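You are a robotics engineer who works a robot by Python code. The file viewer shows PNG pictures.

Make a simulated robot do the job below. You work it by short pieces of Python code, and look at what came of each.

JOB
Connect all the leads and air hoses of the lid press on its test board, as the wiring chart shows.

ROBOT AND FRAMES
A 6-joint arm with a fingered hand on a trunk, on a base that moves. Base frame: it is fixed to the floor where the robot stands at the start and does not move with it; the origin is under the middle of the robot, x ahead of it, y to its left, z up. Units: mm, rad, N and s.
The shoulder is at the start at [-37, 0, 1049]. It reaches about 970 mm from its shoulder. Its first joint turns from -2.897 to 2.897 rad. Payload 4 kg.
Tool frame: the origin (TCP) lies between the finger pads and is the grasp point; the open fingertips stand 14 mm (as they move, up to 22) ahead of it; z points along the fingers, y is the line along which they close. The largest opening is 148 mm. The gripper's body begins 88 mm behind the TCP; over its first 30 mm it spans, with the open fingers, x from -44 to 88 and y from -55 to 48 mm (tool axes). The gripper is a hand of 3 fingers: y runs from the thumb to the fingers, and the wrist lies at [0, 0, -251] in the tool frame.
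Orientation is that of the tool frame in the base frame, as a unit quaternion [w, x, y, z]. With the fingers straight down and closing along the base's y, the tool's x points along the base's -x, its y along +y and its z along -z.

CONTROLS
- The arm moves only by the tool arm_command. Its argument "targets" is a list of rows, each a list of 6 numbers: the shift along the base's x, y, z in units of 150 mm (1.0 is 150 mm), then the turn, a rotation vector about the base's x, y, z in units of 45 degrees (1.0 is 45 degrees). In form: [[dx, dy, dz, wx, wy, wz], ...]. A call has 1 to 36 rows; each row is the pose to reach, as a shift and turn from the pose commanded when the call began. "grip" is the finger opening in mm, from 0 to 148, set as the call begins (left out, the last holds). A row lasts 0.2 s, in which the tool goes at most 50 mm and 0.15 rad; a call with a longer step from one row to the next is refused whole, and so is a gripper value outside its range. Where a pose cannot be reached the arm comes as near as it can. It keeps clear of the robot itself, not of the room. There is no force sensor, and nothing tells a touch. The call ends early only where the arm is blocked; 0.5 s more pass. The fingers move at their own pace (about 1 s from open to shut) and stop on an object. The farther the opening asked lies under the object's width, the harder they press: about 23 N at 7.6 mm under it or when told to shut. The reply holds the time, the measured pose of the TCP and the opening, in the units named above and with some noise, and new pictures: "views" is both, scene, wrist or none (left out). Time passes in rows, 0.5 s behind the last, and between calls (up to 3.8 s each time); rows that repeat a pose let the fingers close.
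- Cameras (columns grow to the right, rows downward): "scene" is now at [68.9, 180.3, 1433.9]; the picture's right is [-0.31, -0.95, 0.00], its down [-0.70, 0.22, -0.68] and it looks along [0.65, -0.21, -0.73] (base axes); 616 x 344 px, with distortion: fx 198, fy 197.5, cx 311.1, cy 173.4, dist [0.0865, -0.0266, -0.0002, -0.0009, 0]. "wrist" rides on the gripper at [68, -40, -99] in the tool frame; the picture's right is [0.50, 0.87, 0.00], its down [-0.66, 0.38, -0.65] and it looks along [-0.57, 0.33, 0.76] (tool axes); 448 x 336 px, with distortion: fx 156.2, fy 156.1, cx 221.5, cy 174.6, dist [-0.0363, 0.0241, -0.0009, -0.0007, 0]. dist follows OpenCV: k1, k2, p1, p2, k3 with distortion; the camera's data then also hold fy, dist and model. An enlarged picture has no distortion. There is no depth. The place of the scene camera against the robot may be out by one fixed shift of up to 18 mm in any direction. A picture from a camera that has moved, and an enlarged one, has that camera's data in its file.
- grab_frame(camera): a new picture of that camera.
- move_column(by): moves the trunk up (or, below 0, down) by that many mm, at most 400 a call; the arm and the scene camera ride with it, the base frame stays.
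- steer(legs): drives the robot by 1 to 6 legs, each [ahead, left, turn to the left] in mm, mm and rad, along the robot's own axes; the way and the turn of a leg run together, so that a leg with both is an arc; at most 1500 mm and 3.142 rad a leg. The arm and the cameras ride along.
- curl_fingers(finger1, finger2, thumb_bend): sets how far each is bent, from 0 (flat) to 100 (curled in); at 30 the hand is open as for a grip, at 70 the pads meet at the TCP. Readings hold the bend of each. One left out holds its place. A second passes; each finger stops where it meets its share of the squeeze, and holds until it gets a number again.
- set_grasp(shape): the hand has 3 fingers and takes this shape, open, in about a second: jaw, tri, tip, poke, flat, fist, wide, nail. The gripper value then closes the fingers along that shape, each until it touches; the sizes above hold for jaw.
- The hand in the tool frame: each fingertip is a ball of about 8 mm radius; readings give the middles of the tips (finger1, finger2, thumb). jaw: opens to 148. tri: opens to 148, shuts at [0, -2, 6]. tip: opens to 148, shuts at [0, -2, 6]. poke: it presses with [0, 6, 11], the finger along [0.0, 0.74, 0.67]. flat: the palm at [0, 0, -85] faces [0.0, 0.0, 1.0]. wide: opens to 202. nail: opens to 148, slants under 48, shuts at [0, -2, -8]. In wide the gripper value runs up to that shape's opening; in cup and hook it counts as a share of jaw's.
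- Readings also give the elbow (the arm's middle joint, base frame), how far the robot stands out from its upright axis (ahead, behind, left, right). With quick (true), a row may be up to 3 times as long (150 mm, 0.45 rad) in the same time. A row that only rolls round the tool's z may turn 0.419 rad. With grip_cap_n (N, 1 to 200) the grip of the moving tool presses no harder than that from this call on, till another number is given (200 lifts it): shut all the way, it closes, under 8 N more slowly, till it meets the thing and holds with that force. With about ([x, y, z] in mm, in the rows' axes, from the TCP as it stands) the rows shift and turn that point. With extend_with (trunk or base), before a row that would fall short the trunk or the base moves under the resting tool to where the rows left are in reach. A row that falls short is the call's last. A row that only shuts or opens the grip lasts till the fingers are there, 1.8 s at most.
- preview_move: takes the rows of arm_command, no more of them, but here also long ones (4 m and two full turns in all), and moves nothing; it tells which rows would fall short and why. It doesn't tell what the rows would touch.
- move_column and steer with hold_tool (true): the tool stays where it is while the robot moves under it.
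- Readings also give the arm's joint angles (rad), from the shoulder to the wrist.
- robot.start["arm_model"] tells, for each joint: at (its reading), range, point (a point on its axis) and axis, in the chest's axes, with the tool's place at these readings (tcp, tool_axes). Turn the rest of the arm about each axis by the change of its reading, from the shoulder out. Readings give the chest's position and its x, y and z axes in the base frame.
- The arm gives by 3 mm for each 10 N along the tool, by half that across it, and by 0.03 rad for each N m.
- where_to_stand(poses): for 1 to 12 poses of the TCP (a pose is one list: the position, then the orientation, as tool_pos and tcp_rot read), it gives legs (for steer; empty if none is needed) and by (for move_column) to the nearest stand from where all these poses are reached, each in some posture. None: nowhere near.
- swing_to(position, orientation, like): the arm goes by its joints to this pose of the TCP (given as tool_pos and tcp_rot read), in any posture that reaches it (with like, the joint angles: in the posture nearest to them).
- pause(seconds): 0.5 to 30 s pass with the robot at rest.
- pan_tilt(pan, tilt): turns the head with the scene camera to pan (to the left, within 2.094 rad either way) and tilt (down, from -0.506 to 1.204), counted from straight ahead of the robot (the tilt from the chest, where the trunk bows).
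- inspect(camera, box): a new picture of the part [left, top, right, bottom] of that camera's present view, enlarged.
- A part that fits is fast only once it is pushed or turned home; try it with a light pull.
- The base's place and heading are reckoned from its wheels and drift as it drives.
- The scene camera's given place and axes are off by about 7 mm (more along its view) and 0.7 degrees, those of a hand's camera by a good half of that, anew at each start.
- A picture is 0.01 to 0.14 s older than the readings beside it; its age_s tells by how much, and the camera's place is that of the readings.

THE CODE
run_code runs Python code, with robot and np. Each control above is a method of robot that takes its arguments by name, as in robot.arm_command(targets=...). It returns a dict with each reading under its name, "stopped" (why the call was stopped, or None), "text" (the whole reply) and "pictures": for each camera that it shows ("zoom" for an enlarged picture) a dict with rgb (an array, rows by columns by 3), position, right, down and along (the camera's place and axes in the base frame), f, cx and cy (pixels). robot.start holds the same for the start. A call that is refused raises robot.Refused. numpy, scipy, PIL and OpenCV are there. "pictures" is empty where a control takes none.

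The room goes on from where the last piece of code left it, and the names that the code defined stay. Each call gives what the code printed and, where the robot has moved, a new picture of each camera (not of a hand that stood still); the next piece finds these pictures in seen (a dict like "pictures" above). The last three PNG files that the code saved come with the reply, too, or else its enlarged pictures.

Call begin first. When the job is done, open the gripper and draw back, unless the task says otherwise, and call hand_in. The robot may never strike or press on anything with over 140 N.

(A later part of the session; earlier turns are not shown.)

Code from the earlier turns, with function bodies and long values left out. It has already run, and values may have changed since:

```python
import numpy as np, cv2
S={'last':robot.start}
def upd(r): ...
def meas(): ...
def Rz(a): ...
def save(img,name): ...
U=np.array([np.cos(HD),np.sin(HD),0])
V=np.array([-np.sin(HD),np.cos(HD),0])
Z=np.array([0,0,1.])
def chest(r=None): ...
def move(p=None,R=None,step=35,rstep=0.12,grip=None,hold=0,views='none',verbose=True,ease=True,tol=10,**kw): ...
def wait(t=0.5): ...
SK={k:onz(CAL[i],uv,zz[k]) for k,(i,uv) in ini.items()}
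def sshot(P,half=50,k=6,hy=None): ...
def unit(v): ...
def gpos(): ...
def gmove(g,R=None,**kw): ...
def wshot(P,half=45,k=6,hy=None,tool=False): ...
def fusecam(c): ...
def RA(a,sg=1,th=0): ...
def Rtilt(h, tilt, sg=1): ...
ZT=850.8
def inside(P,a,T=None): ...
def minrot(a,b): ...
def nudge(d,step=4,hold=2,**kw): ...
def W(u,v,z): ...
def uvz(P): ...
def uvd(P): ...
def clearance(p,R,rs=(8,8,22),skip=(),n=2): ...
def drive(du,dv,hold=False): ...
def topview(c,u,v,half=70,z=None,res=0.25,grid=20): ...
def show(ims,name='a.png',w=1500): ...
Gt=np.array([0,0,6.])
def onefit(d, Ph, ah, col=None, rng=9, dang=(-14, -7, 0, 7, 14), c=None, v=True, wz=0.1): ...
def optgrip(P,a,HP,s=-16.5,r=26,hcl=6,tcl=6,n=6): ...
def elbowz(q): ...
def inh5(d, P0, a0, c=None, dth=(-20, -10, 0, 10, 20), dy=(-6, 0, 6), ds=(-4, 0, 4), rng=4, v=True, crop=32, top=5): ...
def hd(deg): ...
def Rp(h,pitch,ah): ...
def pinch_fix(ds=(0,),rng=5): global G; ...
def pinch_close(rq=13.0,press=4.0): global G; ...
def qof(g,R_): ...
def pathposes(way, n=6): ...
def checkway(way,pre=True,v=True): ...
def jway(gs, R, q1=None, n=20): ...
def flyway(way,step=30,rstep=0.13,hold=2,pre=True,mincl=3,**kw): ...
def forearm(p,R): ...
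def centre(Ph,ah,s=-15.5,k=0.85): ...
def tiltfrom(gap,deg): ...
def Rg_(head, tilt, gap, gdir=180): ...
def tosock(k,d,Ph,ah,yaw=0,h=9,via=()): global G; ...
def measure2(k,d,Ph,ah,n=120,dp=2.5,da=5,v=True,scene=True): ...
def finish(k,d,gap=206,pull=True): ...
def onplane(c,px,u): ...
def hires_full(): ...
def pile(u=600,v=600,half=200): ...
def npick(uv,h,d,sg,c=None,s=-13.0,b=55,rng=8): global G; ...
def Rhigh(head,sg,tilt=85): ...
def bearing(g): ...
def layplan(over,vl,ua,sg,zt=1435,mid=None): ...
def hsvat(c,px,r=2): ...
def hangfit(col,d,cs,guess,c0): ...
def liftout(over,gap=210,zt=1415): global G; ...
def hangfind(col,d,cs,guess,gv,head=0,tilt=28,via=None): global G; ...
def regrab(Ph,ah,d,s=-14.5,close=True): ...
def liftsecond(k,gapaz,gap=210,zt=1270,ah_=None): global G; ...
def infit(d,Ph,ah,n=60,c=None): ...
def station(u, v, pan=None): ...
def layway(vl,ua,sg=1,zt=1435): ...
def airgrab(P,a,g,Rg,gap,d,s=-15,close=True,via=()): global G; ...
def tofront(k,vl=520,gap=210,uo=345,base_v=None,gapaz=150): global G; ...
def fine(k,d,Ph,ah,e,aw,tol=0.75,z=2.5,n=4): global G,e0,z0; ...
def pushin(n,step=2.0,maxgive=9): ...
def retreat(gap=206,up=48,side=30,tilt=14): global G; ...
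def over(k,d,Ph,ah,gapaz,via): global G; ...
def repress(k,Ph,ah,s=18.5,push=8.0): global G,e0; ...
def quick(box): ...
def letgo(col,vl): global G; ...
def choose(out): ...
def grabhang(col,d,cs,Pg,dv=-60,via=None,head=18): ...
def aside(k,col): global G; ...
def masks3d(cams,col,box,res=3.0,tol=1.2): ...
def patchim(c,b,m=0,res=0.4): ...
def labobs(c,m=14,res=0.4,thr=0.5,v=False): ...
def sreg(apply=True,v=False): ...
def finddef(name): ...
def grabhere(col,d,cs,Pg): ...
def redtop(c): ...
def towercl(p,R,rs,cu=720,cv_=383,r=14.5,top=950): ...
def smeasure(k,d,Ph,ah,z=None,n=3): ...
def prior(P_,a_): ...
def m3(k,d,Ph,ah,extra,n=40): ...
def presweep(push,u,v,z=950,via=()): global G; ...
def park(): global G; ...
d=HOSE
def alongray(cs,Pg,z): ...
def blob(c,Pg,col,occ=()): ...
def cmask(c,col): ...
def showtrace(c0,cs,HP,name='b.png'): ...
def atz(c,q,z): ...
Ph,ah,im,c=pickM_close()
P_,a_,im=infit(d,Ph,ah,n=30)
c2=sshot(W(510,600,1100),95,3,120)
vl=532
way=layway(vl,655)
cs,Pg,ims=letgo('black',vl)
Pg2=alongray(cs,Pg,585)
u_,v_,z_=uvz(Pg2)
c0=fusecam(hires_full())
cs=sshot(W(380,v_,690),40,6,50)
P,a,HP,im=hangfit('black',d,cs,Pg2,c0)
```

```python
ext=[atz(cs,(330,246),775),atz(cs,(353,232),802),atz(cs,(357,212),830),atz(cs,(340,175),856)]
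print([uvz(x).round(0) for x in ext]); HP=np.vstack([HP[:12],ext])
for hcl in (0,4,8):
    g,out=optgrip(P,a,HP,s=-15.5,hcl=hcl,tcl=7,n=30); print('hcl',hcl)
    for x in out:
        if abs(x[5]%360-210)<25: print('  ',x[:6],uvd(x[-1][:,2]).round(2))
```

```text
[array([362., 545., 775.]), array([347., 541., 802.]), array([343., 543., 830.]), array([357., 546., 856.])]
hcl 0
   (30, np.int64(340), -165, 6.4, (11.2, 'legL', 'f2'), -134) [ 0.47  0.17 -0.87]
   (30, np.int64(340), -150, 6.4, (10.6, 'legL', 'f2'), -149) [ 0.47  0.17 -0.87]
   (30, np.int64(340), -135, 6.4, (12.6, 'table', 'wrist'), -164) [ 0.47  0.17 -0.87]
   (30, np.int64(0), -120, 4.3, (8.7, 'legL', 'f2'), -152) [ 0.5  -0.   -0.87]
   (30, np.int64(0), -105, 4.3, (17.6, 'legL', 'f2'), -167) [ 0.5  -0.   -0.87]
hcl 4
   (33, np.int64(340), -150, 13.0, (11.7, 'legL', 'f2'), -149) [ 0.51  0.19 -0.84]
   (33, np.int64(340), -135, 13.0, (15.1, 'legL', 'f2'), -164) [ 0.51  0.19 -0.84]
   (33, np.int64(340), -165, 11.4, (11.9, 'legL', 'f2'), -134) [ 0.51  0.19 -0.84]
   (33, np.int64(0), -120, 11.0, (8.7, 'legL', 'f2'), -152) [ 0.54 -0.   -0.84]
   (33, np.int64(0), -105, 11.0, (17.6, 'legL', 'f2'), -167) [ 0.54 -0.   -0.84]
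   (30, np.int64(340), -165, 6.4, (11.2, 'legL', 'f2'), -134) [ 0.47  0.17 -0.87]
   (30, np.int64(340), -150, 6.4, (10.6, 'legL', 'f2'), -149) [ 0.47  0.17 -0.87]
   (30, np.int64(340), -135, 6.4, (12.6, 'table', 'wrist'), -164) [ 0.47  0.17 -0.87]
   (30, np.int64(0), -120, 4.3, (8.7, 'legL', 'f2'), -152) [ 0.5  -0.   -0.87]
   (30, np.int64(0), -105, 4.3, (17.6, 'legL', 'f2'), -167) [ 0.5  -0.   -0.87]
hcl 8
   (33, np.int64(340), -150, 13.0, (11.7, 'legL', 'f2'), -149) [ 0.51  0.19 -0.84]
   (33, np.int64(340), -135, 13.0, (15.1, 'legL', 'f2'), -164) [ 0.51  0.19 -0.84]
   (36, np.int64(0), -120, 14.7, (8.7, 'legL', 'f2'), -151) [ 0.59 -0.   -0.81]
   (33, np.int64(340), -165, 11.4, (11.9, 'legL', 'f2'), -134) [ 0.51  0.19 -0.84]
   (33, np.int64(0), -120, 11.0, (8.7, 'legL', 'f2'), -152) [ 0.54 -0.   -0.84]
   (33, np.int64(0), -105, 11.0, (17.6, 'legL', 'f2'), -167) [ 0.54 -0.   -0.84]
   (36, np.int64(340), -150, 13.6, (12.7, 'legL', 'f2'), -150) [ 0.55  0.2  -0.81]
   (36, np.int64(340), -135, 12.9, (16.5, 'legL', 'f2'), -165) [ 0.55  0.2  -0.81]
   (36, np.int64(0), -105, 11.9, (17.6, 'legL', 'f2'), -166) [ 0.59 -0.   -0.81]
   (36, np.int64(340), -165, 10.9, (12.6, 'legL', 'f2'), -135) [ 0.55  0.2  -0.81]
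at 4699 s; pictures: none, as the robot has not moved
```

```python
g,out=optgrip(P,a,HP,s=-16,hcl=4,tcl=7,n=30); x=[x for x in out if x[0]==30 and x[1]==340 and x[2]==-150][0]
Ph,ah,ims,ok=airgrab(P,a,g,x[-1],x[5]%360,d,s=-16); print(ok)
for i in range(3):
    wait(8); Ph,ah,im=infit(d,Ph,ah,n=30); print(inside(Ph,ah)); ims.append(im)
show(ims)
```

```text
way margin 0.53 j2min 0.96 (32.6, 'legL', 'f2') q [0.74 1.14 0.   1.94 2.09 0.67 0.9 ] | every row is in reach 
one [-0.9  4.5 21.7] [0.4  0.29 0.87] th 60 at tips: s -18.1 [-8.  -0.8] [(79, 74)] sc 7.7
one [-2.1  5.1 22.4] [0.42 0.31 0.86] th 59 at tips: s -19.1 [-10.   -0.8] [(79, 75)] sc 7.7
one [-5.1  4.3 22. ] [0.41 0.31 0.86] th 59 at tips: s -18.6 [-12.7  -1.4] [(76, 71)] sc 7.7
one [-9.1  4.3 22.3] [0.42 0.3  0.86] th 59 at tips: s -19.0 [-17.   -1.4] [(69, 65)] sc 7.5
False
in hand [-8.4  3.9 21.8] [0.42 0.3  0.86] th 59 s [  1.4 -17.4 -18.8] [(71, 65)] [7.6, 7.6, 7.6, 7.6] [[22.5, 12.5, 5.6], [-22.7, 12.7, 5.5], [0.2, -26.4, 6.3]]
[13.61 25.66 -1.39]
in hand [-8.6  4.1 22.1] [0.42 0.3  0.86] th 59 s [  1.4 -17.6 -18.9] [(72, 65)] [7.5, 7.5, 7.5, 6.0] [[22.5, 12.5, 5.6], [-22.7, 12.7, 5.5], [0.2, -26.4, 6.3]]
[13.56 25.97 -1.64]
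in hand [-8.5  3.9 21.9] [0.41 0.3  0.86] th 59 s [  1.4 -17.4 -18.9] [(72, 67)] [7.6, 7.6, 7.5, 7.5] [[22.5, 12.5, 5.6], [-22.7, 12.7, 5.5], [0.2, -26.4, 6.3]]
[13.63 25.72 -1.44]
at 4735 s; pictures: scene, wrist, a.png
```

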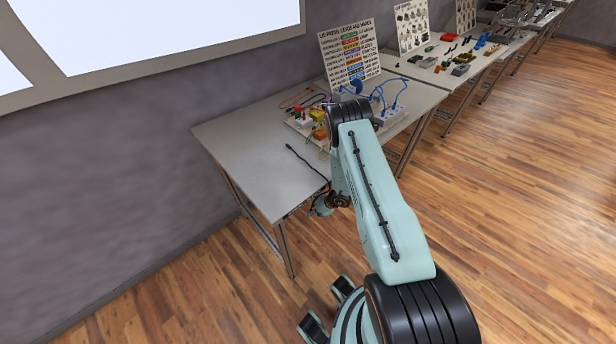

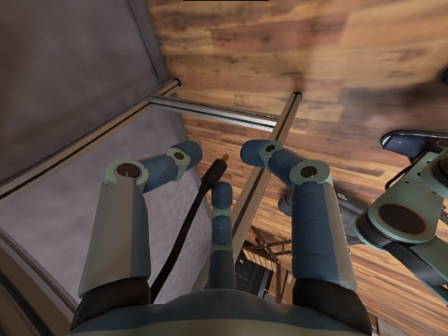

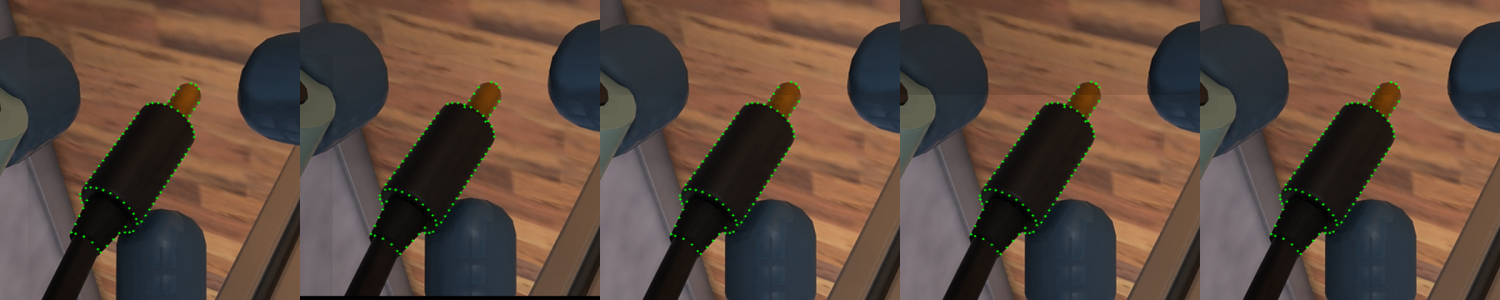

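```python
cs=sshot(W(370,560,720),40,6,45); save(cs['rgb'],'a.png'); print(uvz(gpos()),uvz(g),uvd(S['R'][:,0]),uvz(S['p']+S['R']@Ph))
```

```text
[418.32 562.15 584.64] [404.67 542.85 580.11] [-0.44 -0.8  -0.4 ] [426.52 573.88 573.04]
at 4735 s; pictures: a.png
```

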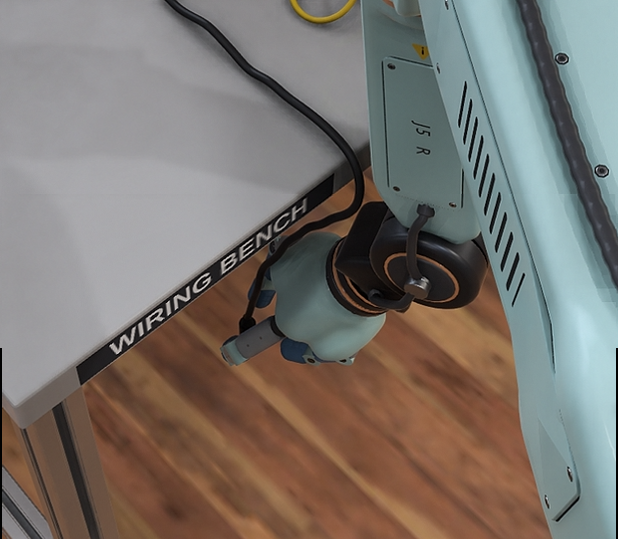

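```python
G=Gt.copy(); gd=S['R']@np.array([np.cos(np.radians(210)),np.sin(np.radians(210)),0])
gmove(g,step=8,hold=1,verbose=False); gmove(g-gd*40,step=10,hold=3,verbose=False); wait(3)
c0=fusecam(hires_full()); cs=sshot(W(380,545,690),40,6,50)
P,a,HP2,im=hangfit('black',d,cs,W(404,543,578),c0); save(im,'a.png'); showtrace(c0,cs,HP2)
c=sshot(W(540,vl,ZT),50,5,40); save(topview(c,520,vl+20,170,res=0.5,grid=40),'c.png')
```

```text
rough [404.87 543.09 577.37] [0.49, 0.49] [7.0, 6.7]
blobs [7.2, 6.7] [404.75 543.2  577.64] [0.48, 0.48]
air [404.88 542.81 563.05] [ 0.  0. -1.] pitch 90 [0.19, 0.19] [(69, 61), (75, 31)]
[403. 543. 613.] 5.1 | [401. 543. 627.] 5.5 | [398. 545. 640.] 4.0 | [391. 553. 649.] 3.5 | [386. 560. 661.] 5.5 | [388. 572. 667.] -2.8 | [393. 585. 670.] -2.8 | [399. 597. 673.] -2.8 | [405. 610. 676.] -2.8 | [411. 622. 678.] -2.8 | [423. 626. 684.] -1.8 | [434. 628. 693.] 5.4 | [444. 629. 702.] -2.8 | [455. 631. 711.] -2.8 | [465. 633. 720.] -2.8 | [475. 639. 729.] -2.8 |
at 4743 s; pictures: scene, wrist, a.png, b.png, c.png
```

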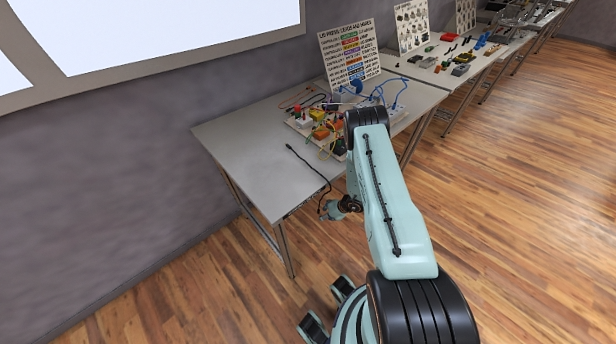

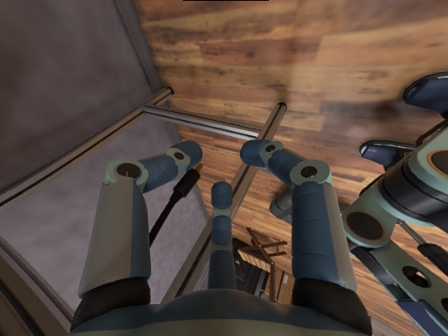

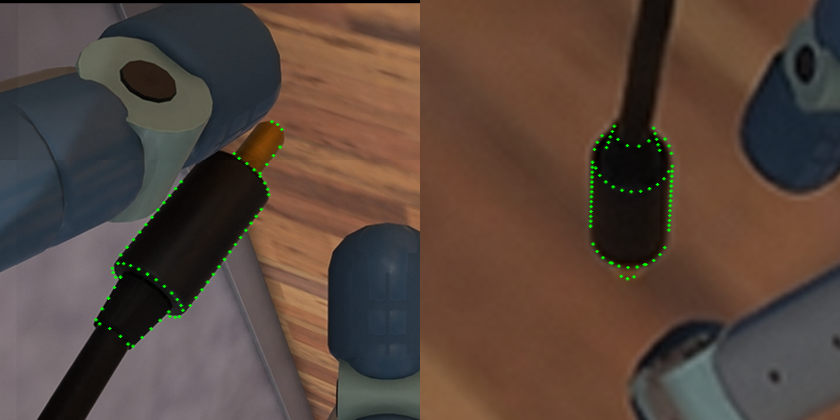

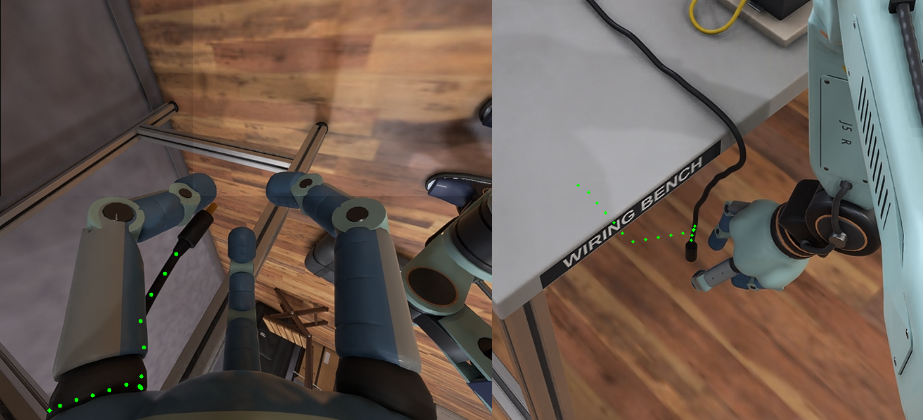

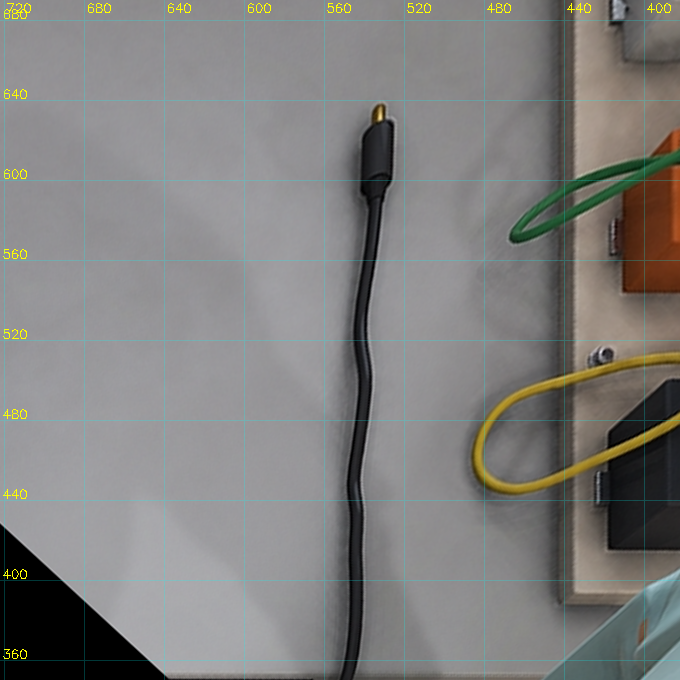

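```python
g,out=optgrip(P,a,HP,s=-16,hcl=8,tcl=7,n=30); x=[x for x in out if x[0]==33 and x[1]==340 and x[2]==-150][0]
G=Gt.copy(); gd=x[-1]@np.array([np.cos(np.radians(210)),np.sin(np.radians(210)),0]); gmove(g-gd*40,x[-1],step=8,hold=1,verbose=False); e=meas()[0]-S['p']; gmove(g-e,step=8,hold=4,verbose=False)
pm,Rm=meas(); Ph,ah,im=onefit(d,Rm.T@(P-pm),Rm.T@a,rng=8,dang=(-7,0,7)); save(im,'a.png'); print(Ph-16*ah-Gt)
```

```text
one [ 8.9  4.7 18.6] [0.46 0.32 0.83] th 56 at tips: s -15.2 [ 2.  -0.1] [(79, 74)] sc 8.2
[ 1.63 -0.33 -0.66]
at 4746 s; pictures: scene, wrist, a.png
```

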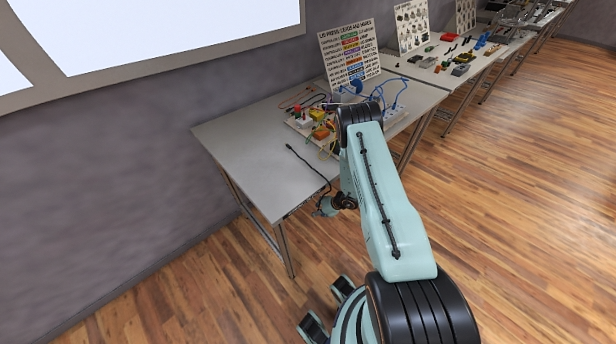

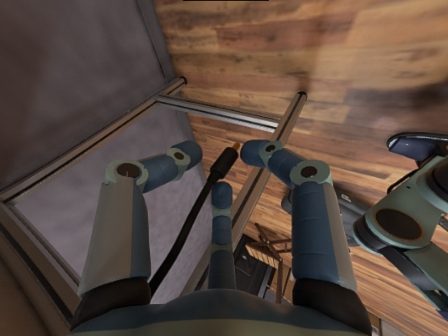

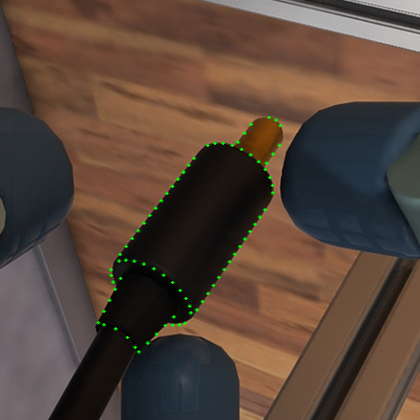

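```python
ims=[]
r=move(grip=5,hold=12,verbose=False,grip_cap_n=3); print(r['fingertips'])
a0=unit(ah+[0,0,0.3]); Ph,ah,im=infit(d,Gt+16*a0,a0,n=40); ims.append(im); print(inside(Ph,ah))
r=move(grip=5,hold=6,verbose=False,grip_cap_n=200)
for i in range(3):
    Ph,ah,im=infit(d,Ph,ah,n=30); print(inside(Ph,ah)); ims.append(im)
    if i<2: wait(10)
show(ims)
```

```text
[[11.2, 6.2, 5.7], [-11.7, 6.4, 5.4], [0.2, -13.8, 5.9]]
in hand [ 2.3  3.4 21.5] [0.3  0.22 0.93] th 68 s [-11.3 -18.4 -18.9] [(40, 35)] [5.5, 5.5, 5.1, 3.5] [[11.2, 6.2, 5.7], [-11.7, 6.4, 5.4], [0.2, -13.8, 5.9]]
[6.58 8.94 3.88]
in hand [ 1.4  2.1 19.5] [0.21 0.17 0.96] th 74 s [-11.1 -16.3 -16.7] [(34, 29)] [5.0, 2.9, 2.9, 2.7] [[8.6, 6.9, 5.6], [-11.3, 5.9, 4.7], [0.6, -12.1, 4.8]]
[6.65 6.69 4.21]
in hand [ 1.   2.3 20.2] [0.21 0.16 0.96] th 75 s [-12.3 -16.1 -17.2] [(37, 32)] [5.1, 5.1, 4.7, 3.2] [[8.9, 5.1, 5.3], [-10.3, 6.3, 5.3], [0.6, -12.1, 4.8]]
[5.79 7.75 3.49]
in hand [ 1.6  1.8 18.9] [0.19 0.17 0.97] th 75 s [-11.2 -16.  -16.1] [(32, 27)] [4.8, 3.6, 3.0, 2.8] [[8.9, 5.1, 5.3], [-9.8, 5.8, 3.9], [0.6, -12.1, 4.8]]
[6.06 6.49 3.99]
at 4771 s; pictures: scene, wrist, a.png
```

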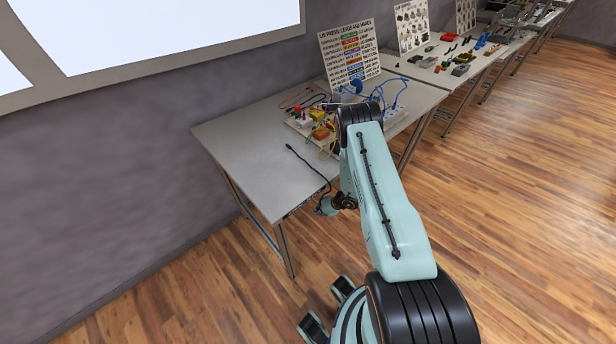

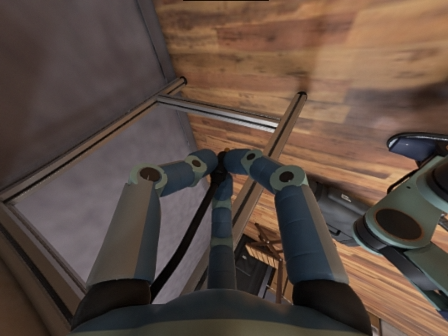

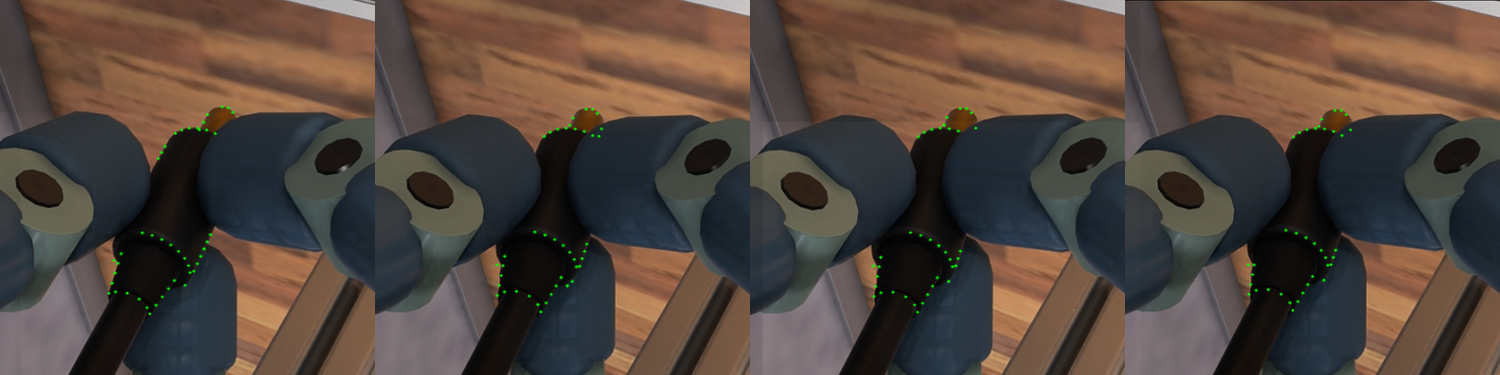

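```python
ims=[]
for i in range(3):
    move(grip=5,hold=5,verbose=False,grip_cap_n=2); move(grip=5,hold=5,verbose=False,grip_cap_n=200)
    Ph,ah,im=infit(d,Ph,ah,n=30); print(inside(Ph,ah)); ims.append(im)
show(ims)
```

```text
in hand [ 0.1  1.1 19.9] [0.13 0.1  0.99] th 81 s [-13.3 -16.6 -15.7] [(35, 28)] [4.4, 2.9, 2.9, 2.4] [[9.2, 4.4, 4.9], [-10.1, 6.4, 4.0], [-0.1, -11.5, 5.3]]
[5.9  7.18 3.74]
in hand [-0.7  0.6 20.5] [0.1  0.07 0.99] th 83 s [-14.5 -16.8 -16.1] [(37, 28)] [4.4, 4.4, 2.6, 2.6] [[9.4, 5.5, 4.5], [-9.8, 5.8, 4.1], [-0.5, -12.0, 5.2]]
[6.27 7.19 3.64]
in hand [-0.4  0.6 20.3] [0.09 0.06 0.99] th 84 s [-14.5 -16.7 -17.1] [(38, 32)] [4.2, 4.1, 3.7, 2.5] [[10.1, 5.5, 4.5], [-9.3, 5.8, 4.1], [-0.1, -12.1, 3.9]]
[5.98 7.5  3.7 ]
at 4793 s; pictures: scene, wrist, a.png
```

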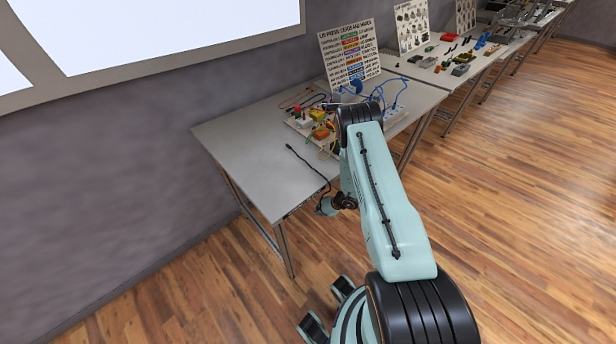

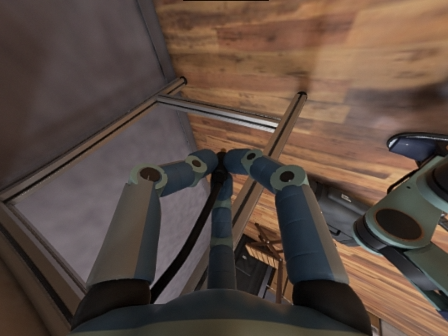

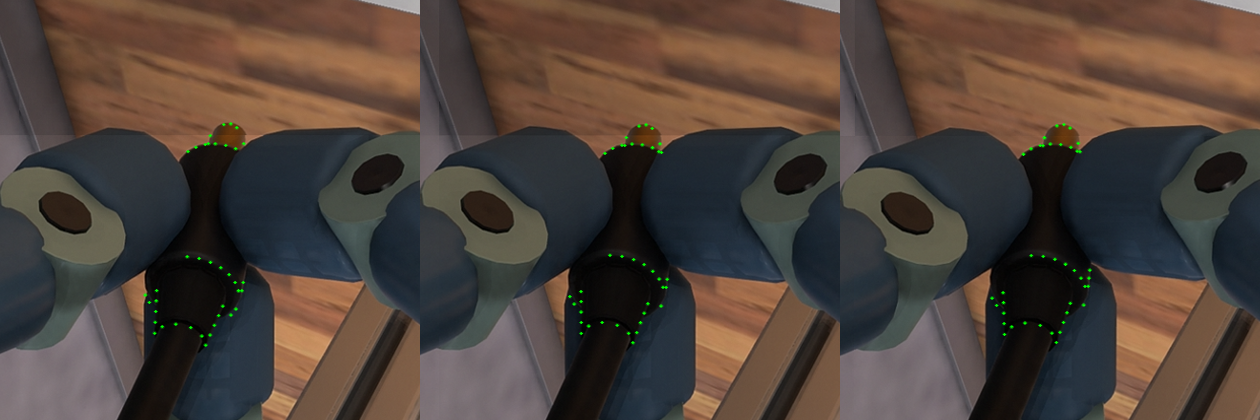

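```python
def seatcycle(d,Ph,ah,n=2):
    for i in range(n): move(grip=5,hold=5,verbose=False,grip_cap_n=2); move(grip=5,hold=5,verbose=False,grip_cap_n=200)
    return infit(d,Ph,ah,n=30)
def held(): g_=S['last']['grip_width']; assert g_>9,('lost',g_,uvz(gpos())); return g_
G=Gt.copy(); R_=S['R']; u_,v_,z_=uvz(gpos()); ims=[]
flyway([(W(330,v_-10,z_+30),R_),(W(300,v_-15,z_+160),R_)],step=24,hold=1,verbose=False); held()
Ph,ah,im=infit(d,Ph,ah,n=20); ims.append(im)
b0=bearing(W(310,v_-10,0))
flyway(jway([W(295,v_-15,880),W(340,v_-5,1050)],Rg_(b0,17,210,95)),step=28,hold=1,verbose=False); held()
Ph,ah,im=infit(d,Ph,ah,n=20); ims.append(im); show(ims)
c=sshot(W(450,540,930),70,4,70); save(c['rgb'],'b.png')
```

```text
way margin 0.20 j2min 0.66 (30.4, 'legL', 'f2') q [0.95 0.66 0.   2.36 1.79 0.72 1.02] | every row is in reach 
in hand [-1.9  1.3 22.3] [0.06 0.03 1.  ] th 86 s [-16.4 -18.5 -18.6] [(37, 33)] [4.7, 4.7, 2.7, 2.2] [[8.6, 6.9, 5.1], [-9.3, 5.8, 4.1], [-0.1, -12.1, 3.9]]
way margin 0.20 j2min -0.20 (29.1, 'table', 'f3') q [ 0.63 -0.2   0.    2.12  0.15  0.78  2.44] | every row is in reach 
in hand [-1.1 -0.  20.4] [0.02 0.03 1.  ] th 88 s [-15.8 -16.3 -16.8] [(38, 35)] [3.9, 2.7, 2.5, 1.9] [[9.9, 5.4, 4.3], [-9.3, 5.8, 4.1], [-0.1, -12.1, 3.9]]
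at 4816 s; pictures: scene, wrist, a.png, b.png
```

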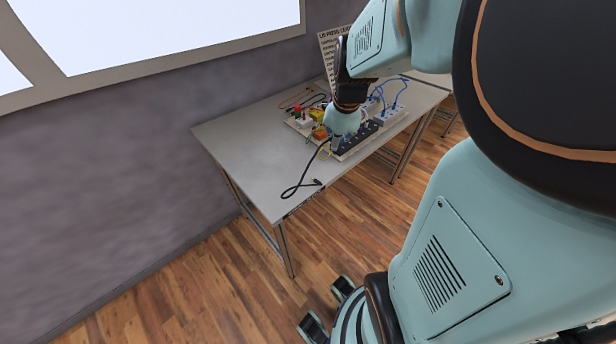

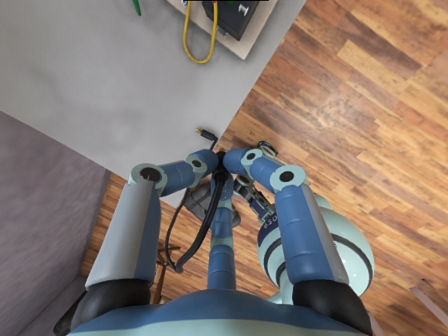

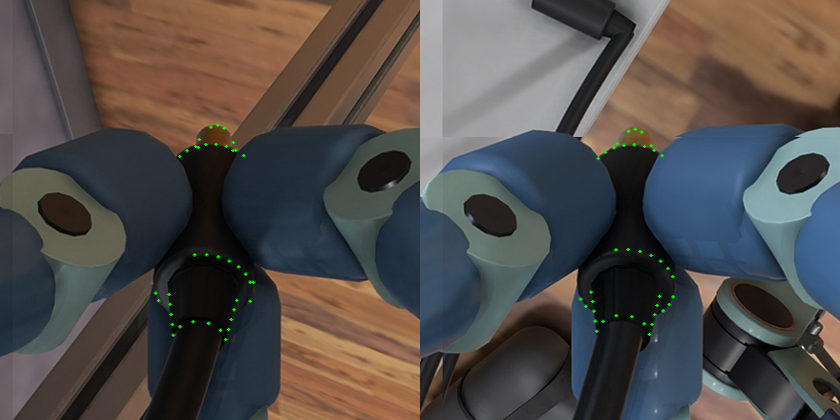

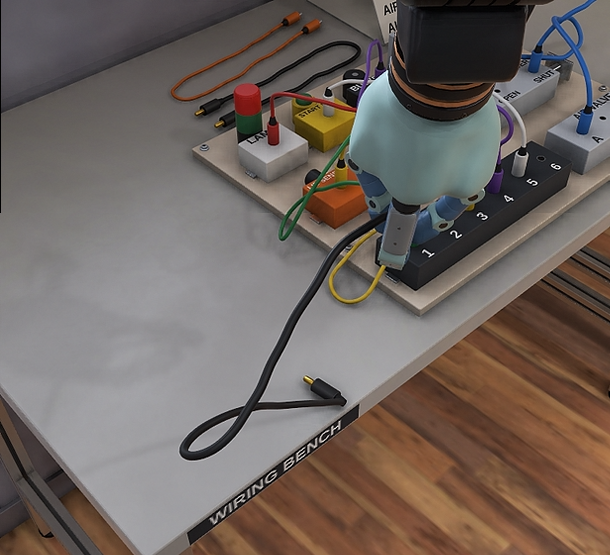

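```python
def wp(u,v,z,dh,t,gap=210): g=W(u,v,z); return (g,Rg_(bearing(g)+dh,t,gap))
def dhfor(u,v): rad=np.linalg.norm((W(u,v,0)-chest()[0])[:2])-30; return float(np.interp(rad,[430,470,560,640],[60,55,35,20]))
G=Gt.copy()
g1,R1=wp(400,550,1260,45,50)
flyway(jway([W(385,545,1150),g1],R1),step=26,hold=0,verbose=False); held()
flyway([wp(395,555,1432,dhfor(395,555),78)],step=22,hold=3); held()
Ph,ah,im=infit(d,Ph,ah,n=20); save(im,'a.png')
c=sshot(W(400,550,1050),80,3,110); save(c['rgb'],'b.png')
```

```text
way margin 0.46 j2min -0.20 (187.9, 'Pc1', 'f1') q [ 1.05 -0.19  0.    1.78  1.03  1.35 -0.48] | every row is in reach 
way margin 0.24 j2min -0.17 (377.0, 'Pc1', 'f2') q [ 1.24 -0.07  0.    1.51  1.54  1.77 -0.49] | every row is in reach 
at [ 395.  555. 1432.] err [ 1.01 -0.52 -2.35] grip 13.1 q [ 1.24 -0.07  0.    1.51  1.54  1.77 -0.49]
in hand [-1.2  0.8 21.8] [0.05 0.06 1.  ] th 85 s [-16.4 -17.9 -18.5] [(32, 24)] [4.2, 2.5, 2.2, 1.7] [[9.0, 4.8, 4.5], [-8.9, 6.2, 3.9], [-0.1, -12.1, 3.9]]
at 4831 s; pictures: scene, wrist, a.png, b.png
```

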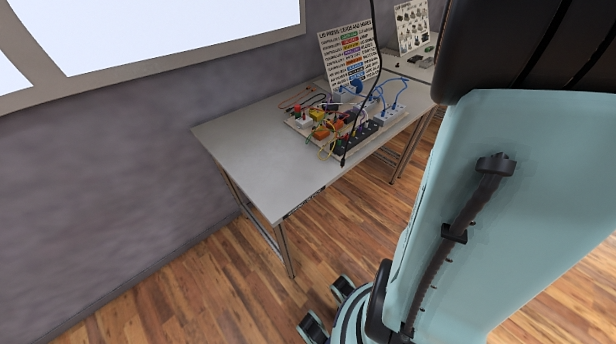

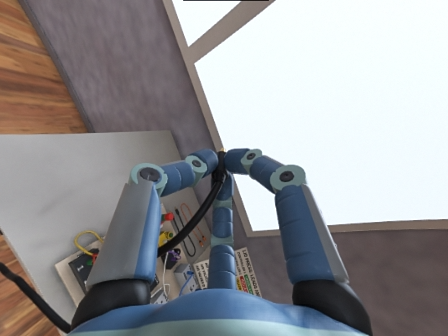

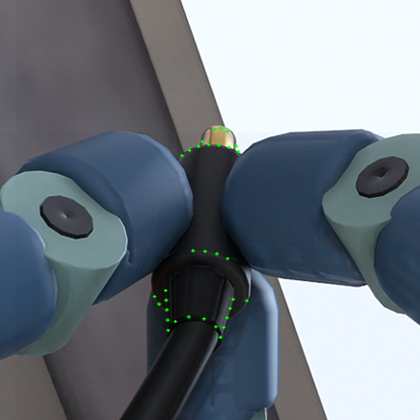

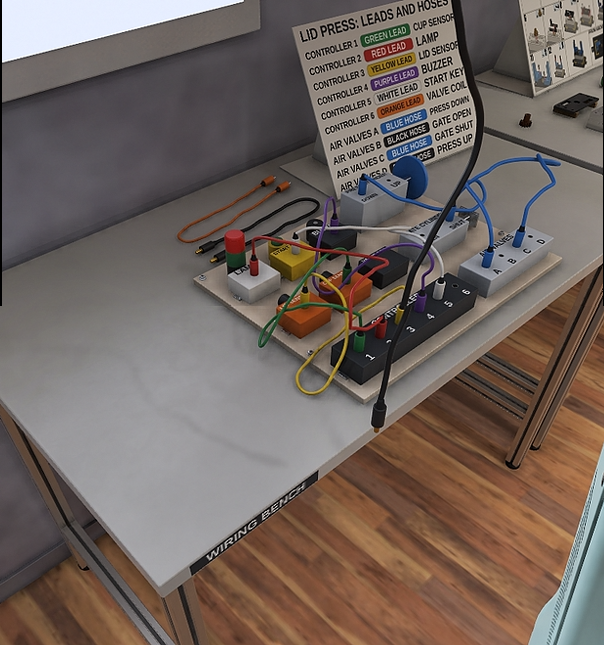

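```python
def tofront2(k,vl=540,uo=340,base_v=None,gapaz=140,pan=-0.6):
    global G
    G=Gt.copy(); v_=uvz(SK[k])[1]
    flyway([wp(uo,vl,1432,dhfor(uo,vl),80)],step=22,hold=1,verbose=False); held()
    if base_v is not None: station(uvz(chest()[0])[0],base_v,pan); held()
    flyway([wp(uo-5,v_,1420,dhfor(uo-5,v_),76),wp(uo-5,v_,1250,dhfor(uo-5,v_)*0.85,50),wp(uo,v_,1080,25,15),(W(400,v_,985),Rg_(0,0,210,gapaz))],step=26,hold=2); held()
k='D'
tofront2(k,vl=520,base_v=290)
sreg()
Ph,ah,im=infit(d,Ph,ah); save(im,'a.png')
cs=sshot(SK[k]+[0,0,50],65,6,55); save(cs['rgb'],'b.png')
```

```text
way margin 0.13 j2min -0.07 (486.2, 'Pc1', 'f2') q [ 1.43 -0.07  0.    1.57  1.58  1.88 -0.53] | every row is in reach 
sreg 11 [-2.01 -3.94] rot 3.7 res [0.4 0.4 0.4 0.3 0.2 0.2 0.2 0.  0.4 0.4 0.6]
chest [ -36.17  295.85 1058.6 ]
way margin 0.18 j2min -0.13 (54.0, 'PC', 'f3') q [0.72 0.3  0.   1.64 0.13 1.07 0.98] | every row is in reach 
at [400.   -16.24 985.  ] err [ 1.39 -1.21 -0.4 ] grip 13.3 q [0.71 0.3  0.   1.64 0.13 1.07 0.99]
sreg 11 [ 0.12 -0.  ] rot 0.1 res [0.4 0.4 0.4 0.4 0.2 0.2 0.1 0.1 0.4 0.4 0.6]
in hand [-1.7  1.3 23.5] [0.1  0.02 1.  ] th 84 s [-17.3 -20.3 -18.8] [(35, 29)] [4.4, 4.3, 3.1, 2.8] [[9.7, 5.3, 4.9], [-10.2, 6.5, 3.8], [-0.1, -11.8, 4.8]]
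at 4861 s; pictures: scene, wrist, a.png, b.png
```

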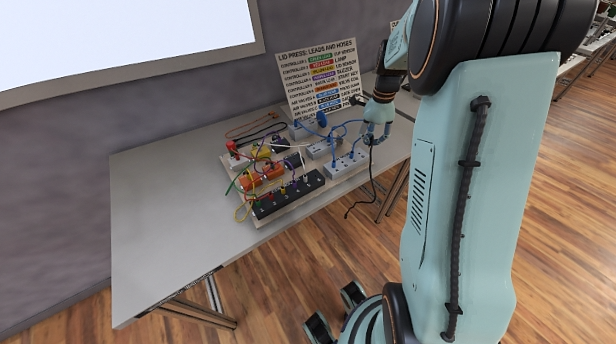

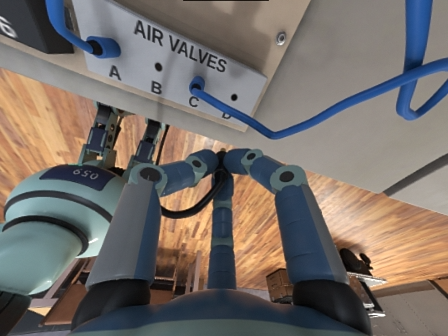

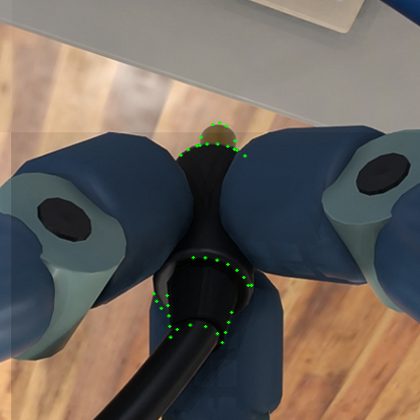

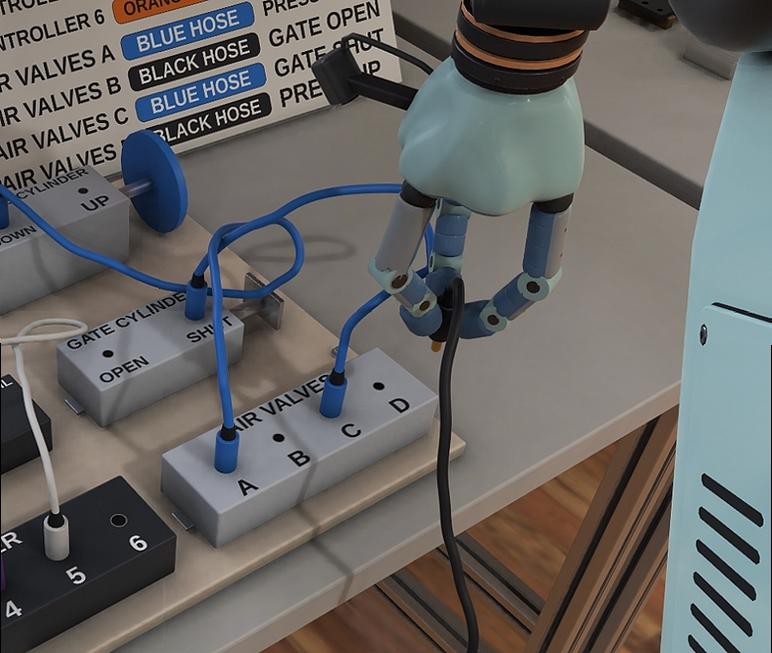

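```python
cw=wshot(SK[k]+[0,0,70],120,3,100)
Q=masks3d([cs,cw],'blue',(400,540,-150,50,930,1030),res=3.0,tol=0.3)
for v in range(30,-150,-15):
    q=Q[np.abs(Q[:,1]-v)<4]
    if len(q): print(v,np.unique((q[:,[0,2]]/12).round()*12,axis=0).astype(int).tolist()[:8])
T=np.array(S['last']['fingertips'])
for yaw in range(-30,51,10):
    Ri=Rz(np.radians(yaw))@minrot(S['R']@ah,-Z)@S['R']; 
    az=[int(np.degrees(np.arctan2(*uvd(Ri@t)[1::-1]))) for t in T]
    print(yaw,az,clearance(SK[k]-Ri@Ph,Ri,np.hypot(T[:,0],T[:,1]),n=2))
```

```text
15 [[444, 936], [444, 948], [444, 960]]
0 [[444, 960], [444, 972]]
-15 [[420, 1008], [444, 972]]
-30 [[444, 984], [468, 1032]]
-45 [[444, 984], [444, 996], [456, 984], [456, 996]]
-60 [[456, 984], [456, 996], [468, 984]]
-75 [[468, 972], [468, 984], [480, 972], [480, 984]]
-30 [-69, 171, 52] [(8.3, 'valves', 'f1'), (13.7, 'PC', 'f3')]
-20 [-59, -178, 62] [(8.3, 'valves', 'f1'), (9.6, 'PC', 'f3')]
-10 [-49, -168, 72] [(5.9, 'PC', 'f3'), (8.3, 'valves', 'f1')]
0 [-39, -158, 82] [(2.7, 'PC', 'f3'), (8.3, 'valves', 'f1')]
10 [-29, -148, 92] [(1.4, 'PC', 'f3'), (8.3, 'valves', 'f1')]
20 [-19, -138, 102] [(1.0, 'PC', 'f3'), (8.3, 'valves', 'f1')]
30 [-9, -128, 112] [(1.2, 'PC', 'f3'), (8.3, 'valves', 'f1')]
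40 [0, -118, 122] [(2.1, 'PC', 'f3'), (8.3, 'valves', 'f1')]
50 [10, -108, 132] [(4.3, 'PC', 'f3'), (8.3, 'valves', 'f1')]
at 4861 s; pictures: 7566_zoom.png, 7567_zoom.png, 7568_zoom.png
```

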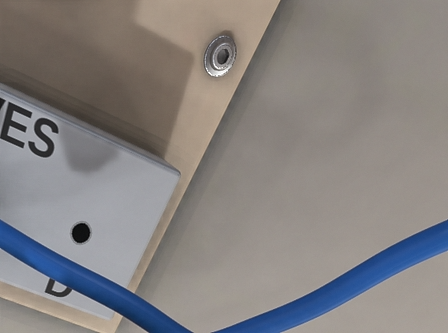

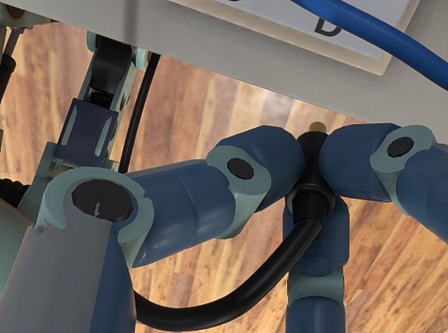

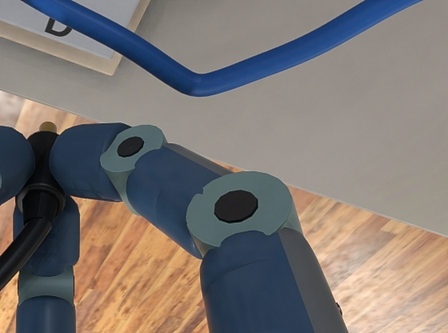

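```python
G=Gt.copy(); R1=Rg_(0,0,210,178); R1=minrot(R1@ah,-Z)@R1
flyway(jway([W(372,-16,985)],R1,n=8),step=20,hold=0,verbose=False); held()
for i in range(3):
    dv=-35-uvz(chest()[0])[1]
    if abs(dv)>15: drive(0,dv,hold=True)
upd(robot.pan_tilt(pan=-0.2,tilt=0.85)); sreg(); held()
cs=sshot(SK[k]+[0,0,50],65,6,55); save(cs['rgb'],'b.png')
```

```text
way margin 0.89 j2min 0.28 (55.3, 'PC', 'f3') q [0.71 0.28 0.   1.67 0.04 1.11 0.37] | every row is in reach 
None ['robot x, y, heading: [29.4, -49.9, -0.222]']
chest [ -35.27  -35.31 1058.8 ] tool [372.14 -18.09 991.4 ]
sreg 11 [ 1.25 -6.46] rot 3.0 res [0.5 0.3 0.5 0.2 0.4 0.3 0.2 0.7 0.7 0.8 0.9]
at 4873 s; pictures: scene, wrist, b.png
```

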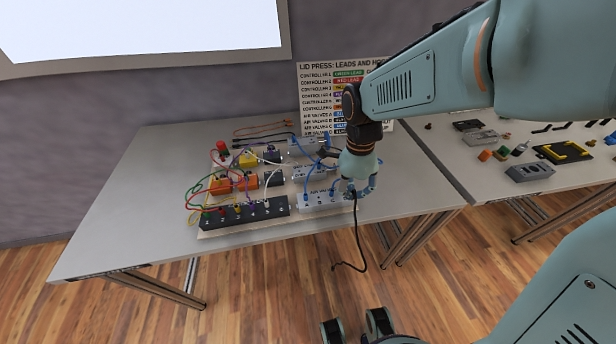

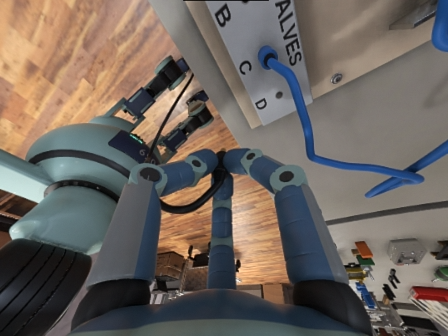

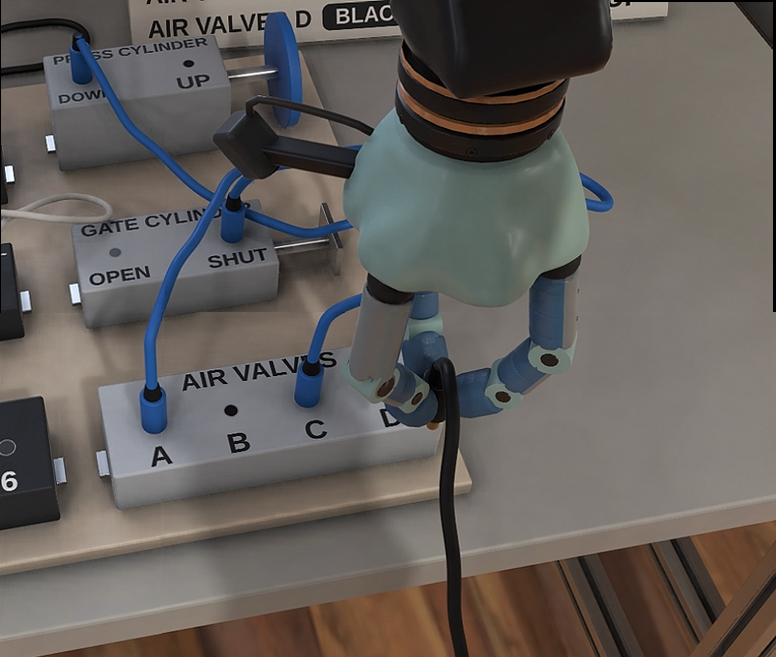

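```python
G=Ph+d['Lp']*ah; Ri=minrot(S['R']@ah,-Z)@S['R']; T=np.array(S['last']['fingertips']); print('seat clearance',clearance(SK[k]-Ri@Ph,Ri,np.hypot(T[:,0],T[:,1]),n=3))
flyway([(W(375,-18,915),Ri),(SK[k]+[0,0,11]-2*V,Ri),(SK[k]+[0,0,9],Ri)],step=10,hold=3); held()
Ph2,ah2,e,aw,im=measure2(k,d,Ph,ah,n=70); save(im,'a.png')
cs=sshot(SK[k]+[0,0,50],65,6,55); save(cs['rgb'],'b.png')
```

```text
seat clearance [(1.5, 'PC', 'f3'), (8.4, 'valves', 'f1'), (44.6, 'board', 'f1')]
way margin 0.50 j2min 0.03 (11.3, 'PC', 'f3') q [-0.04  0.22  0.    1.85 -0.03  0.99  1.15] | every row is in reach 
at [438.77 -16.24 908.68] err [ 1.72  0.28 -0.16] grip 12.9 q [-0.04  0.23  0.    1.84 -0.04  0.99  1.15]
TIP [ 5.25 -2.27 10.62] axis [-0.01 -0.06 -1.  ] [(35, 30), (26, 11)] sc [5.9, 5.7, 5.3, 4.8] alt tips [[3.3, -4.3, 6.9], [3.1, -4.5, 12.2]] s -18.0
at 4879 s; pictures: scene, wrist, a.png, b.png
```

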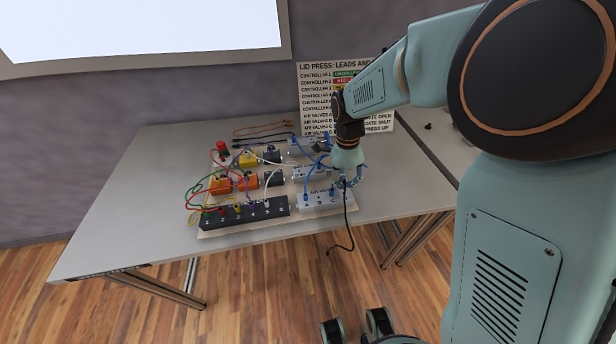

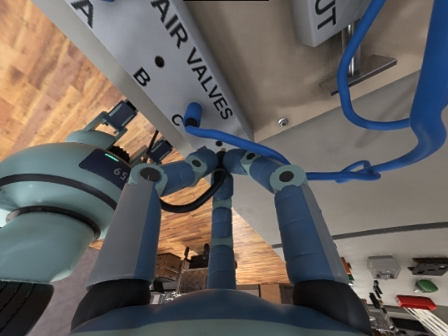

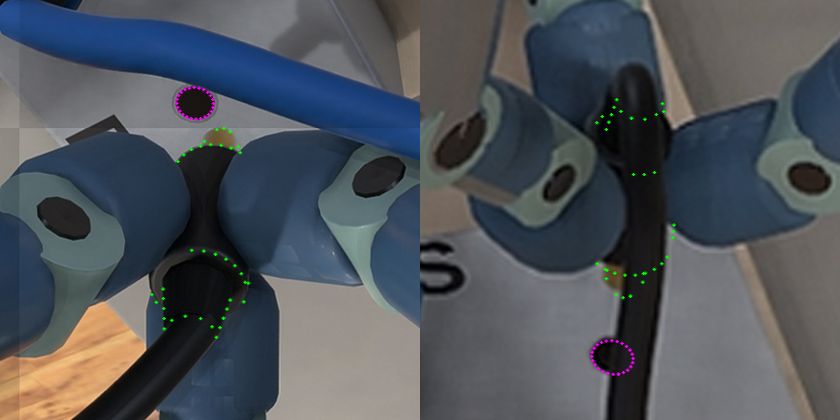

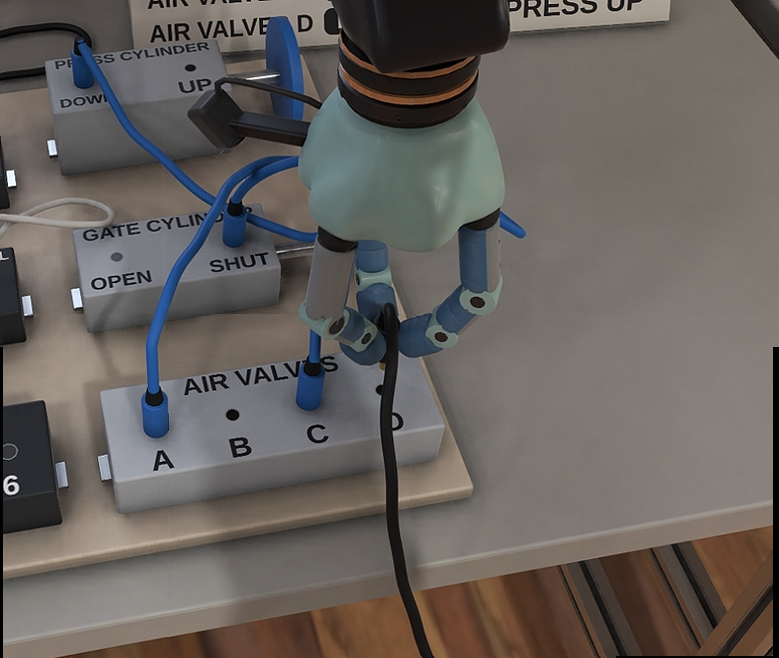

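```python
G=Ph+d['Lp']*ah; gmove(gpos()-3.5*U+2.0*V,Rz(np.radians(13))@S['R'],step=4,rstep=0.06,hold=4,verbose=False)
Ph2,ah2,e,aw,im=measure2(k,d,Ph,ah,n=70); save(im,'a.png'); print(Ph2,ah2)
```

```text
TIP [ 2.94 -0.5  11.41] axis [ 0.02 -0.07 -1.  ] [(35, 27), (31, 21)] sc [6.6, 5.8, 5.4, 5.4] alt tips [[2.9, 0.7, 12.4], [3.2, 0.5, 11.9]] s -17.0
[ 0.19  0.94 21.26] [0.06 0.09 0.99]
at 4884 s; pictures: scene, wrist, a.png
```

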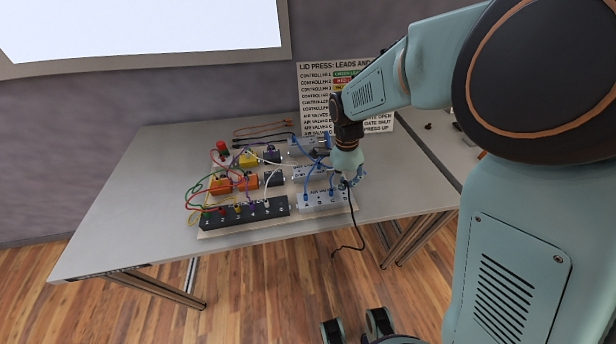

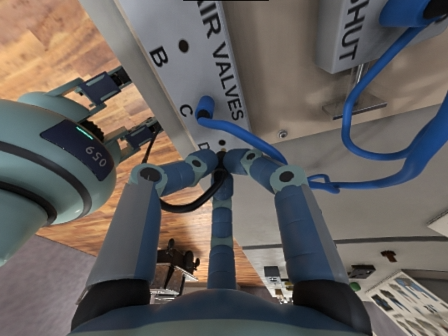

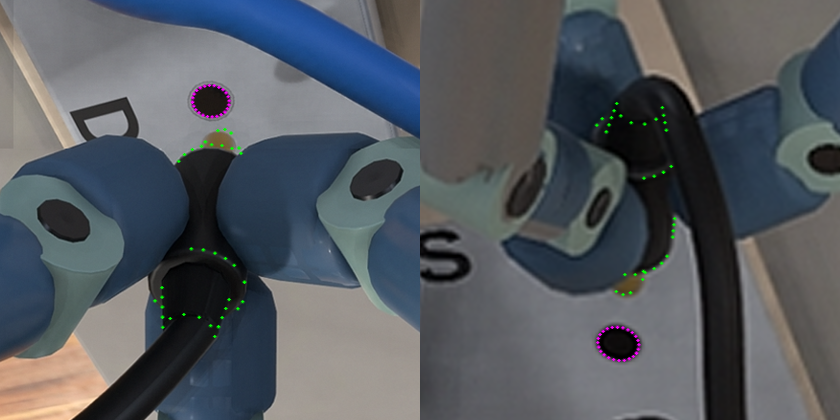

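```python
Ph,ah=Ph2,ah2
Ph,ah,e,aw,im=fine(k,d,Ph,ah,e,aw,z=2.5,n=4); save(im,'a.png')
```

```text
tip [0.3 0.1 2.8] axis [-0.01 -0.01] |
at 4886 s; pictures: scene, wrist, a.png
```

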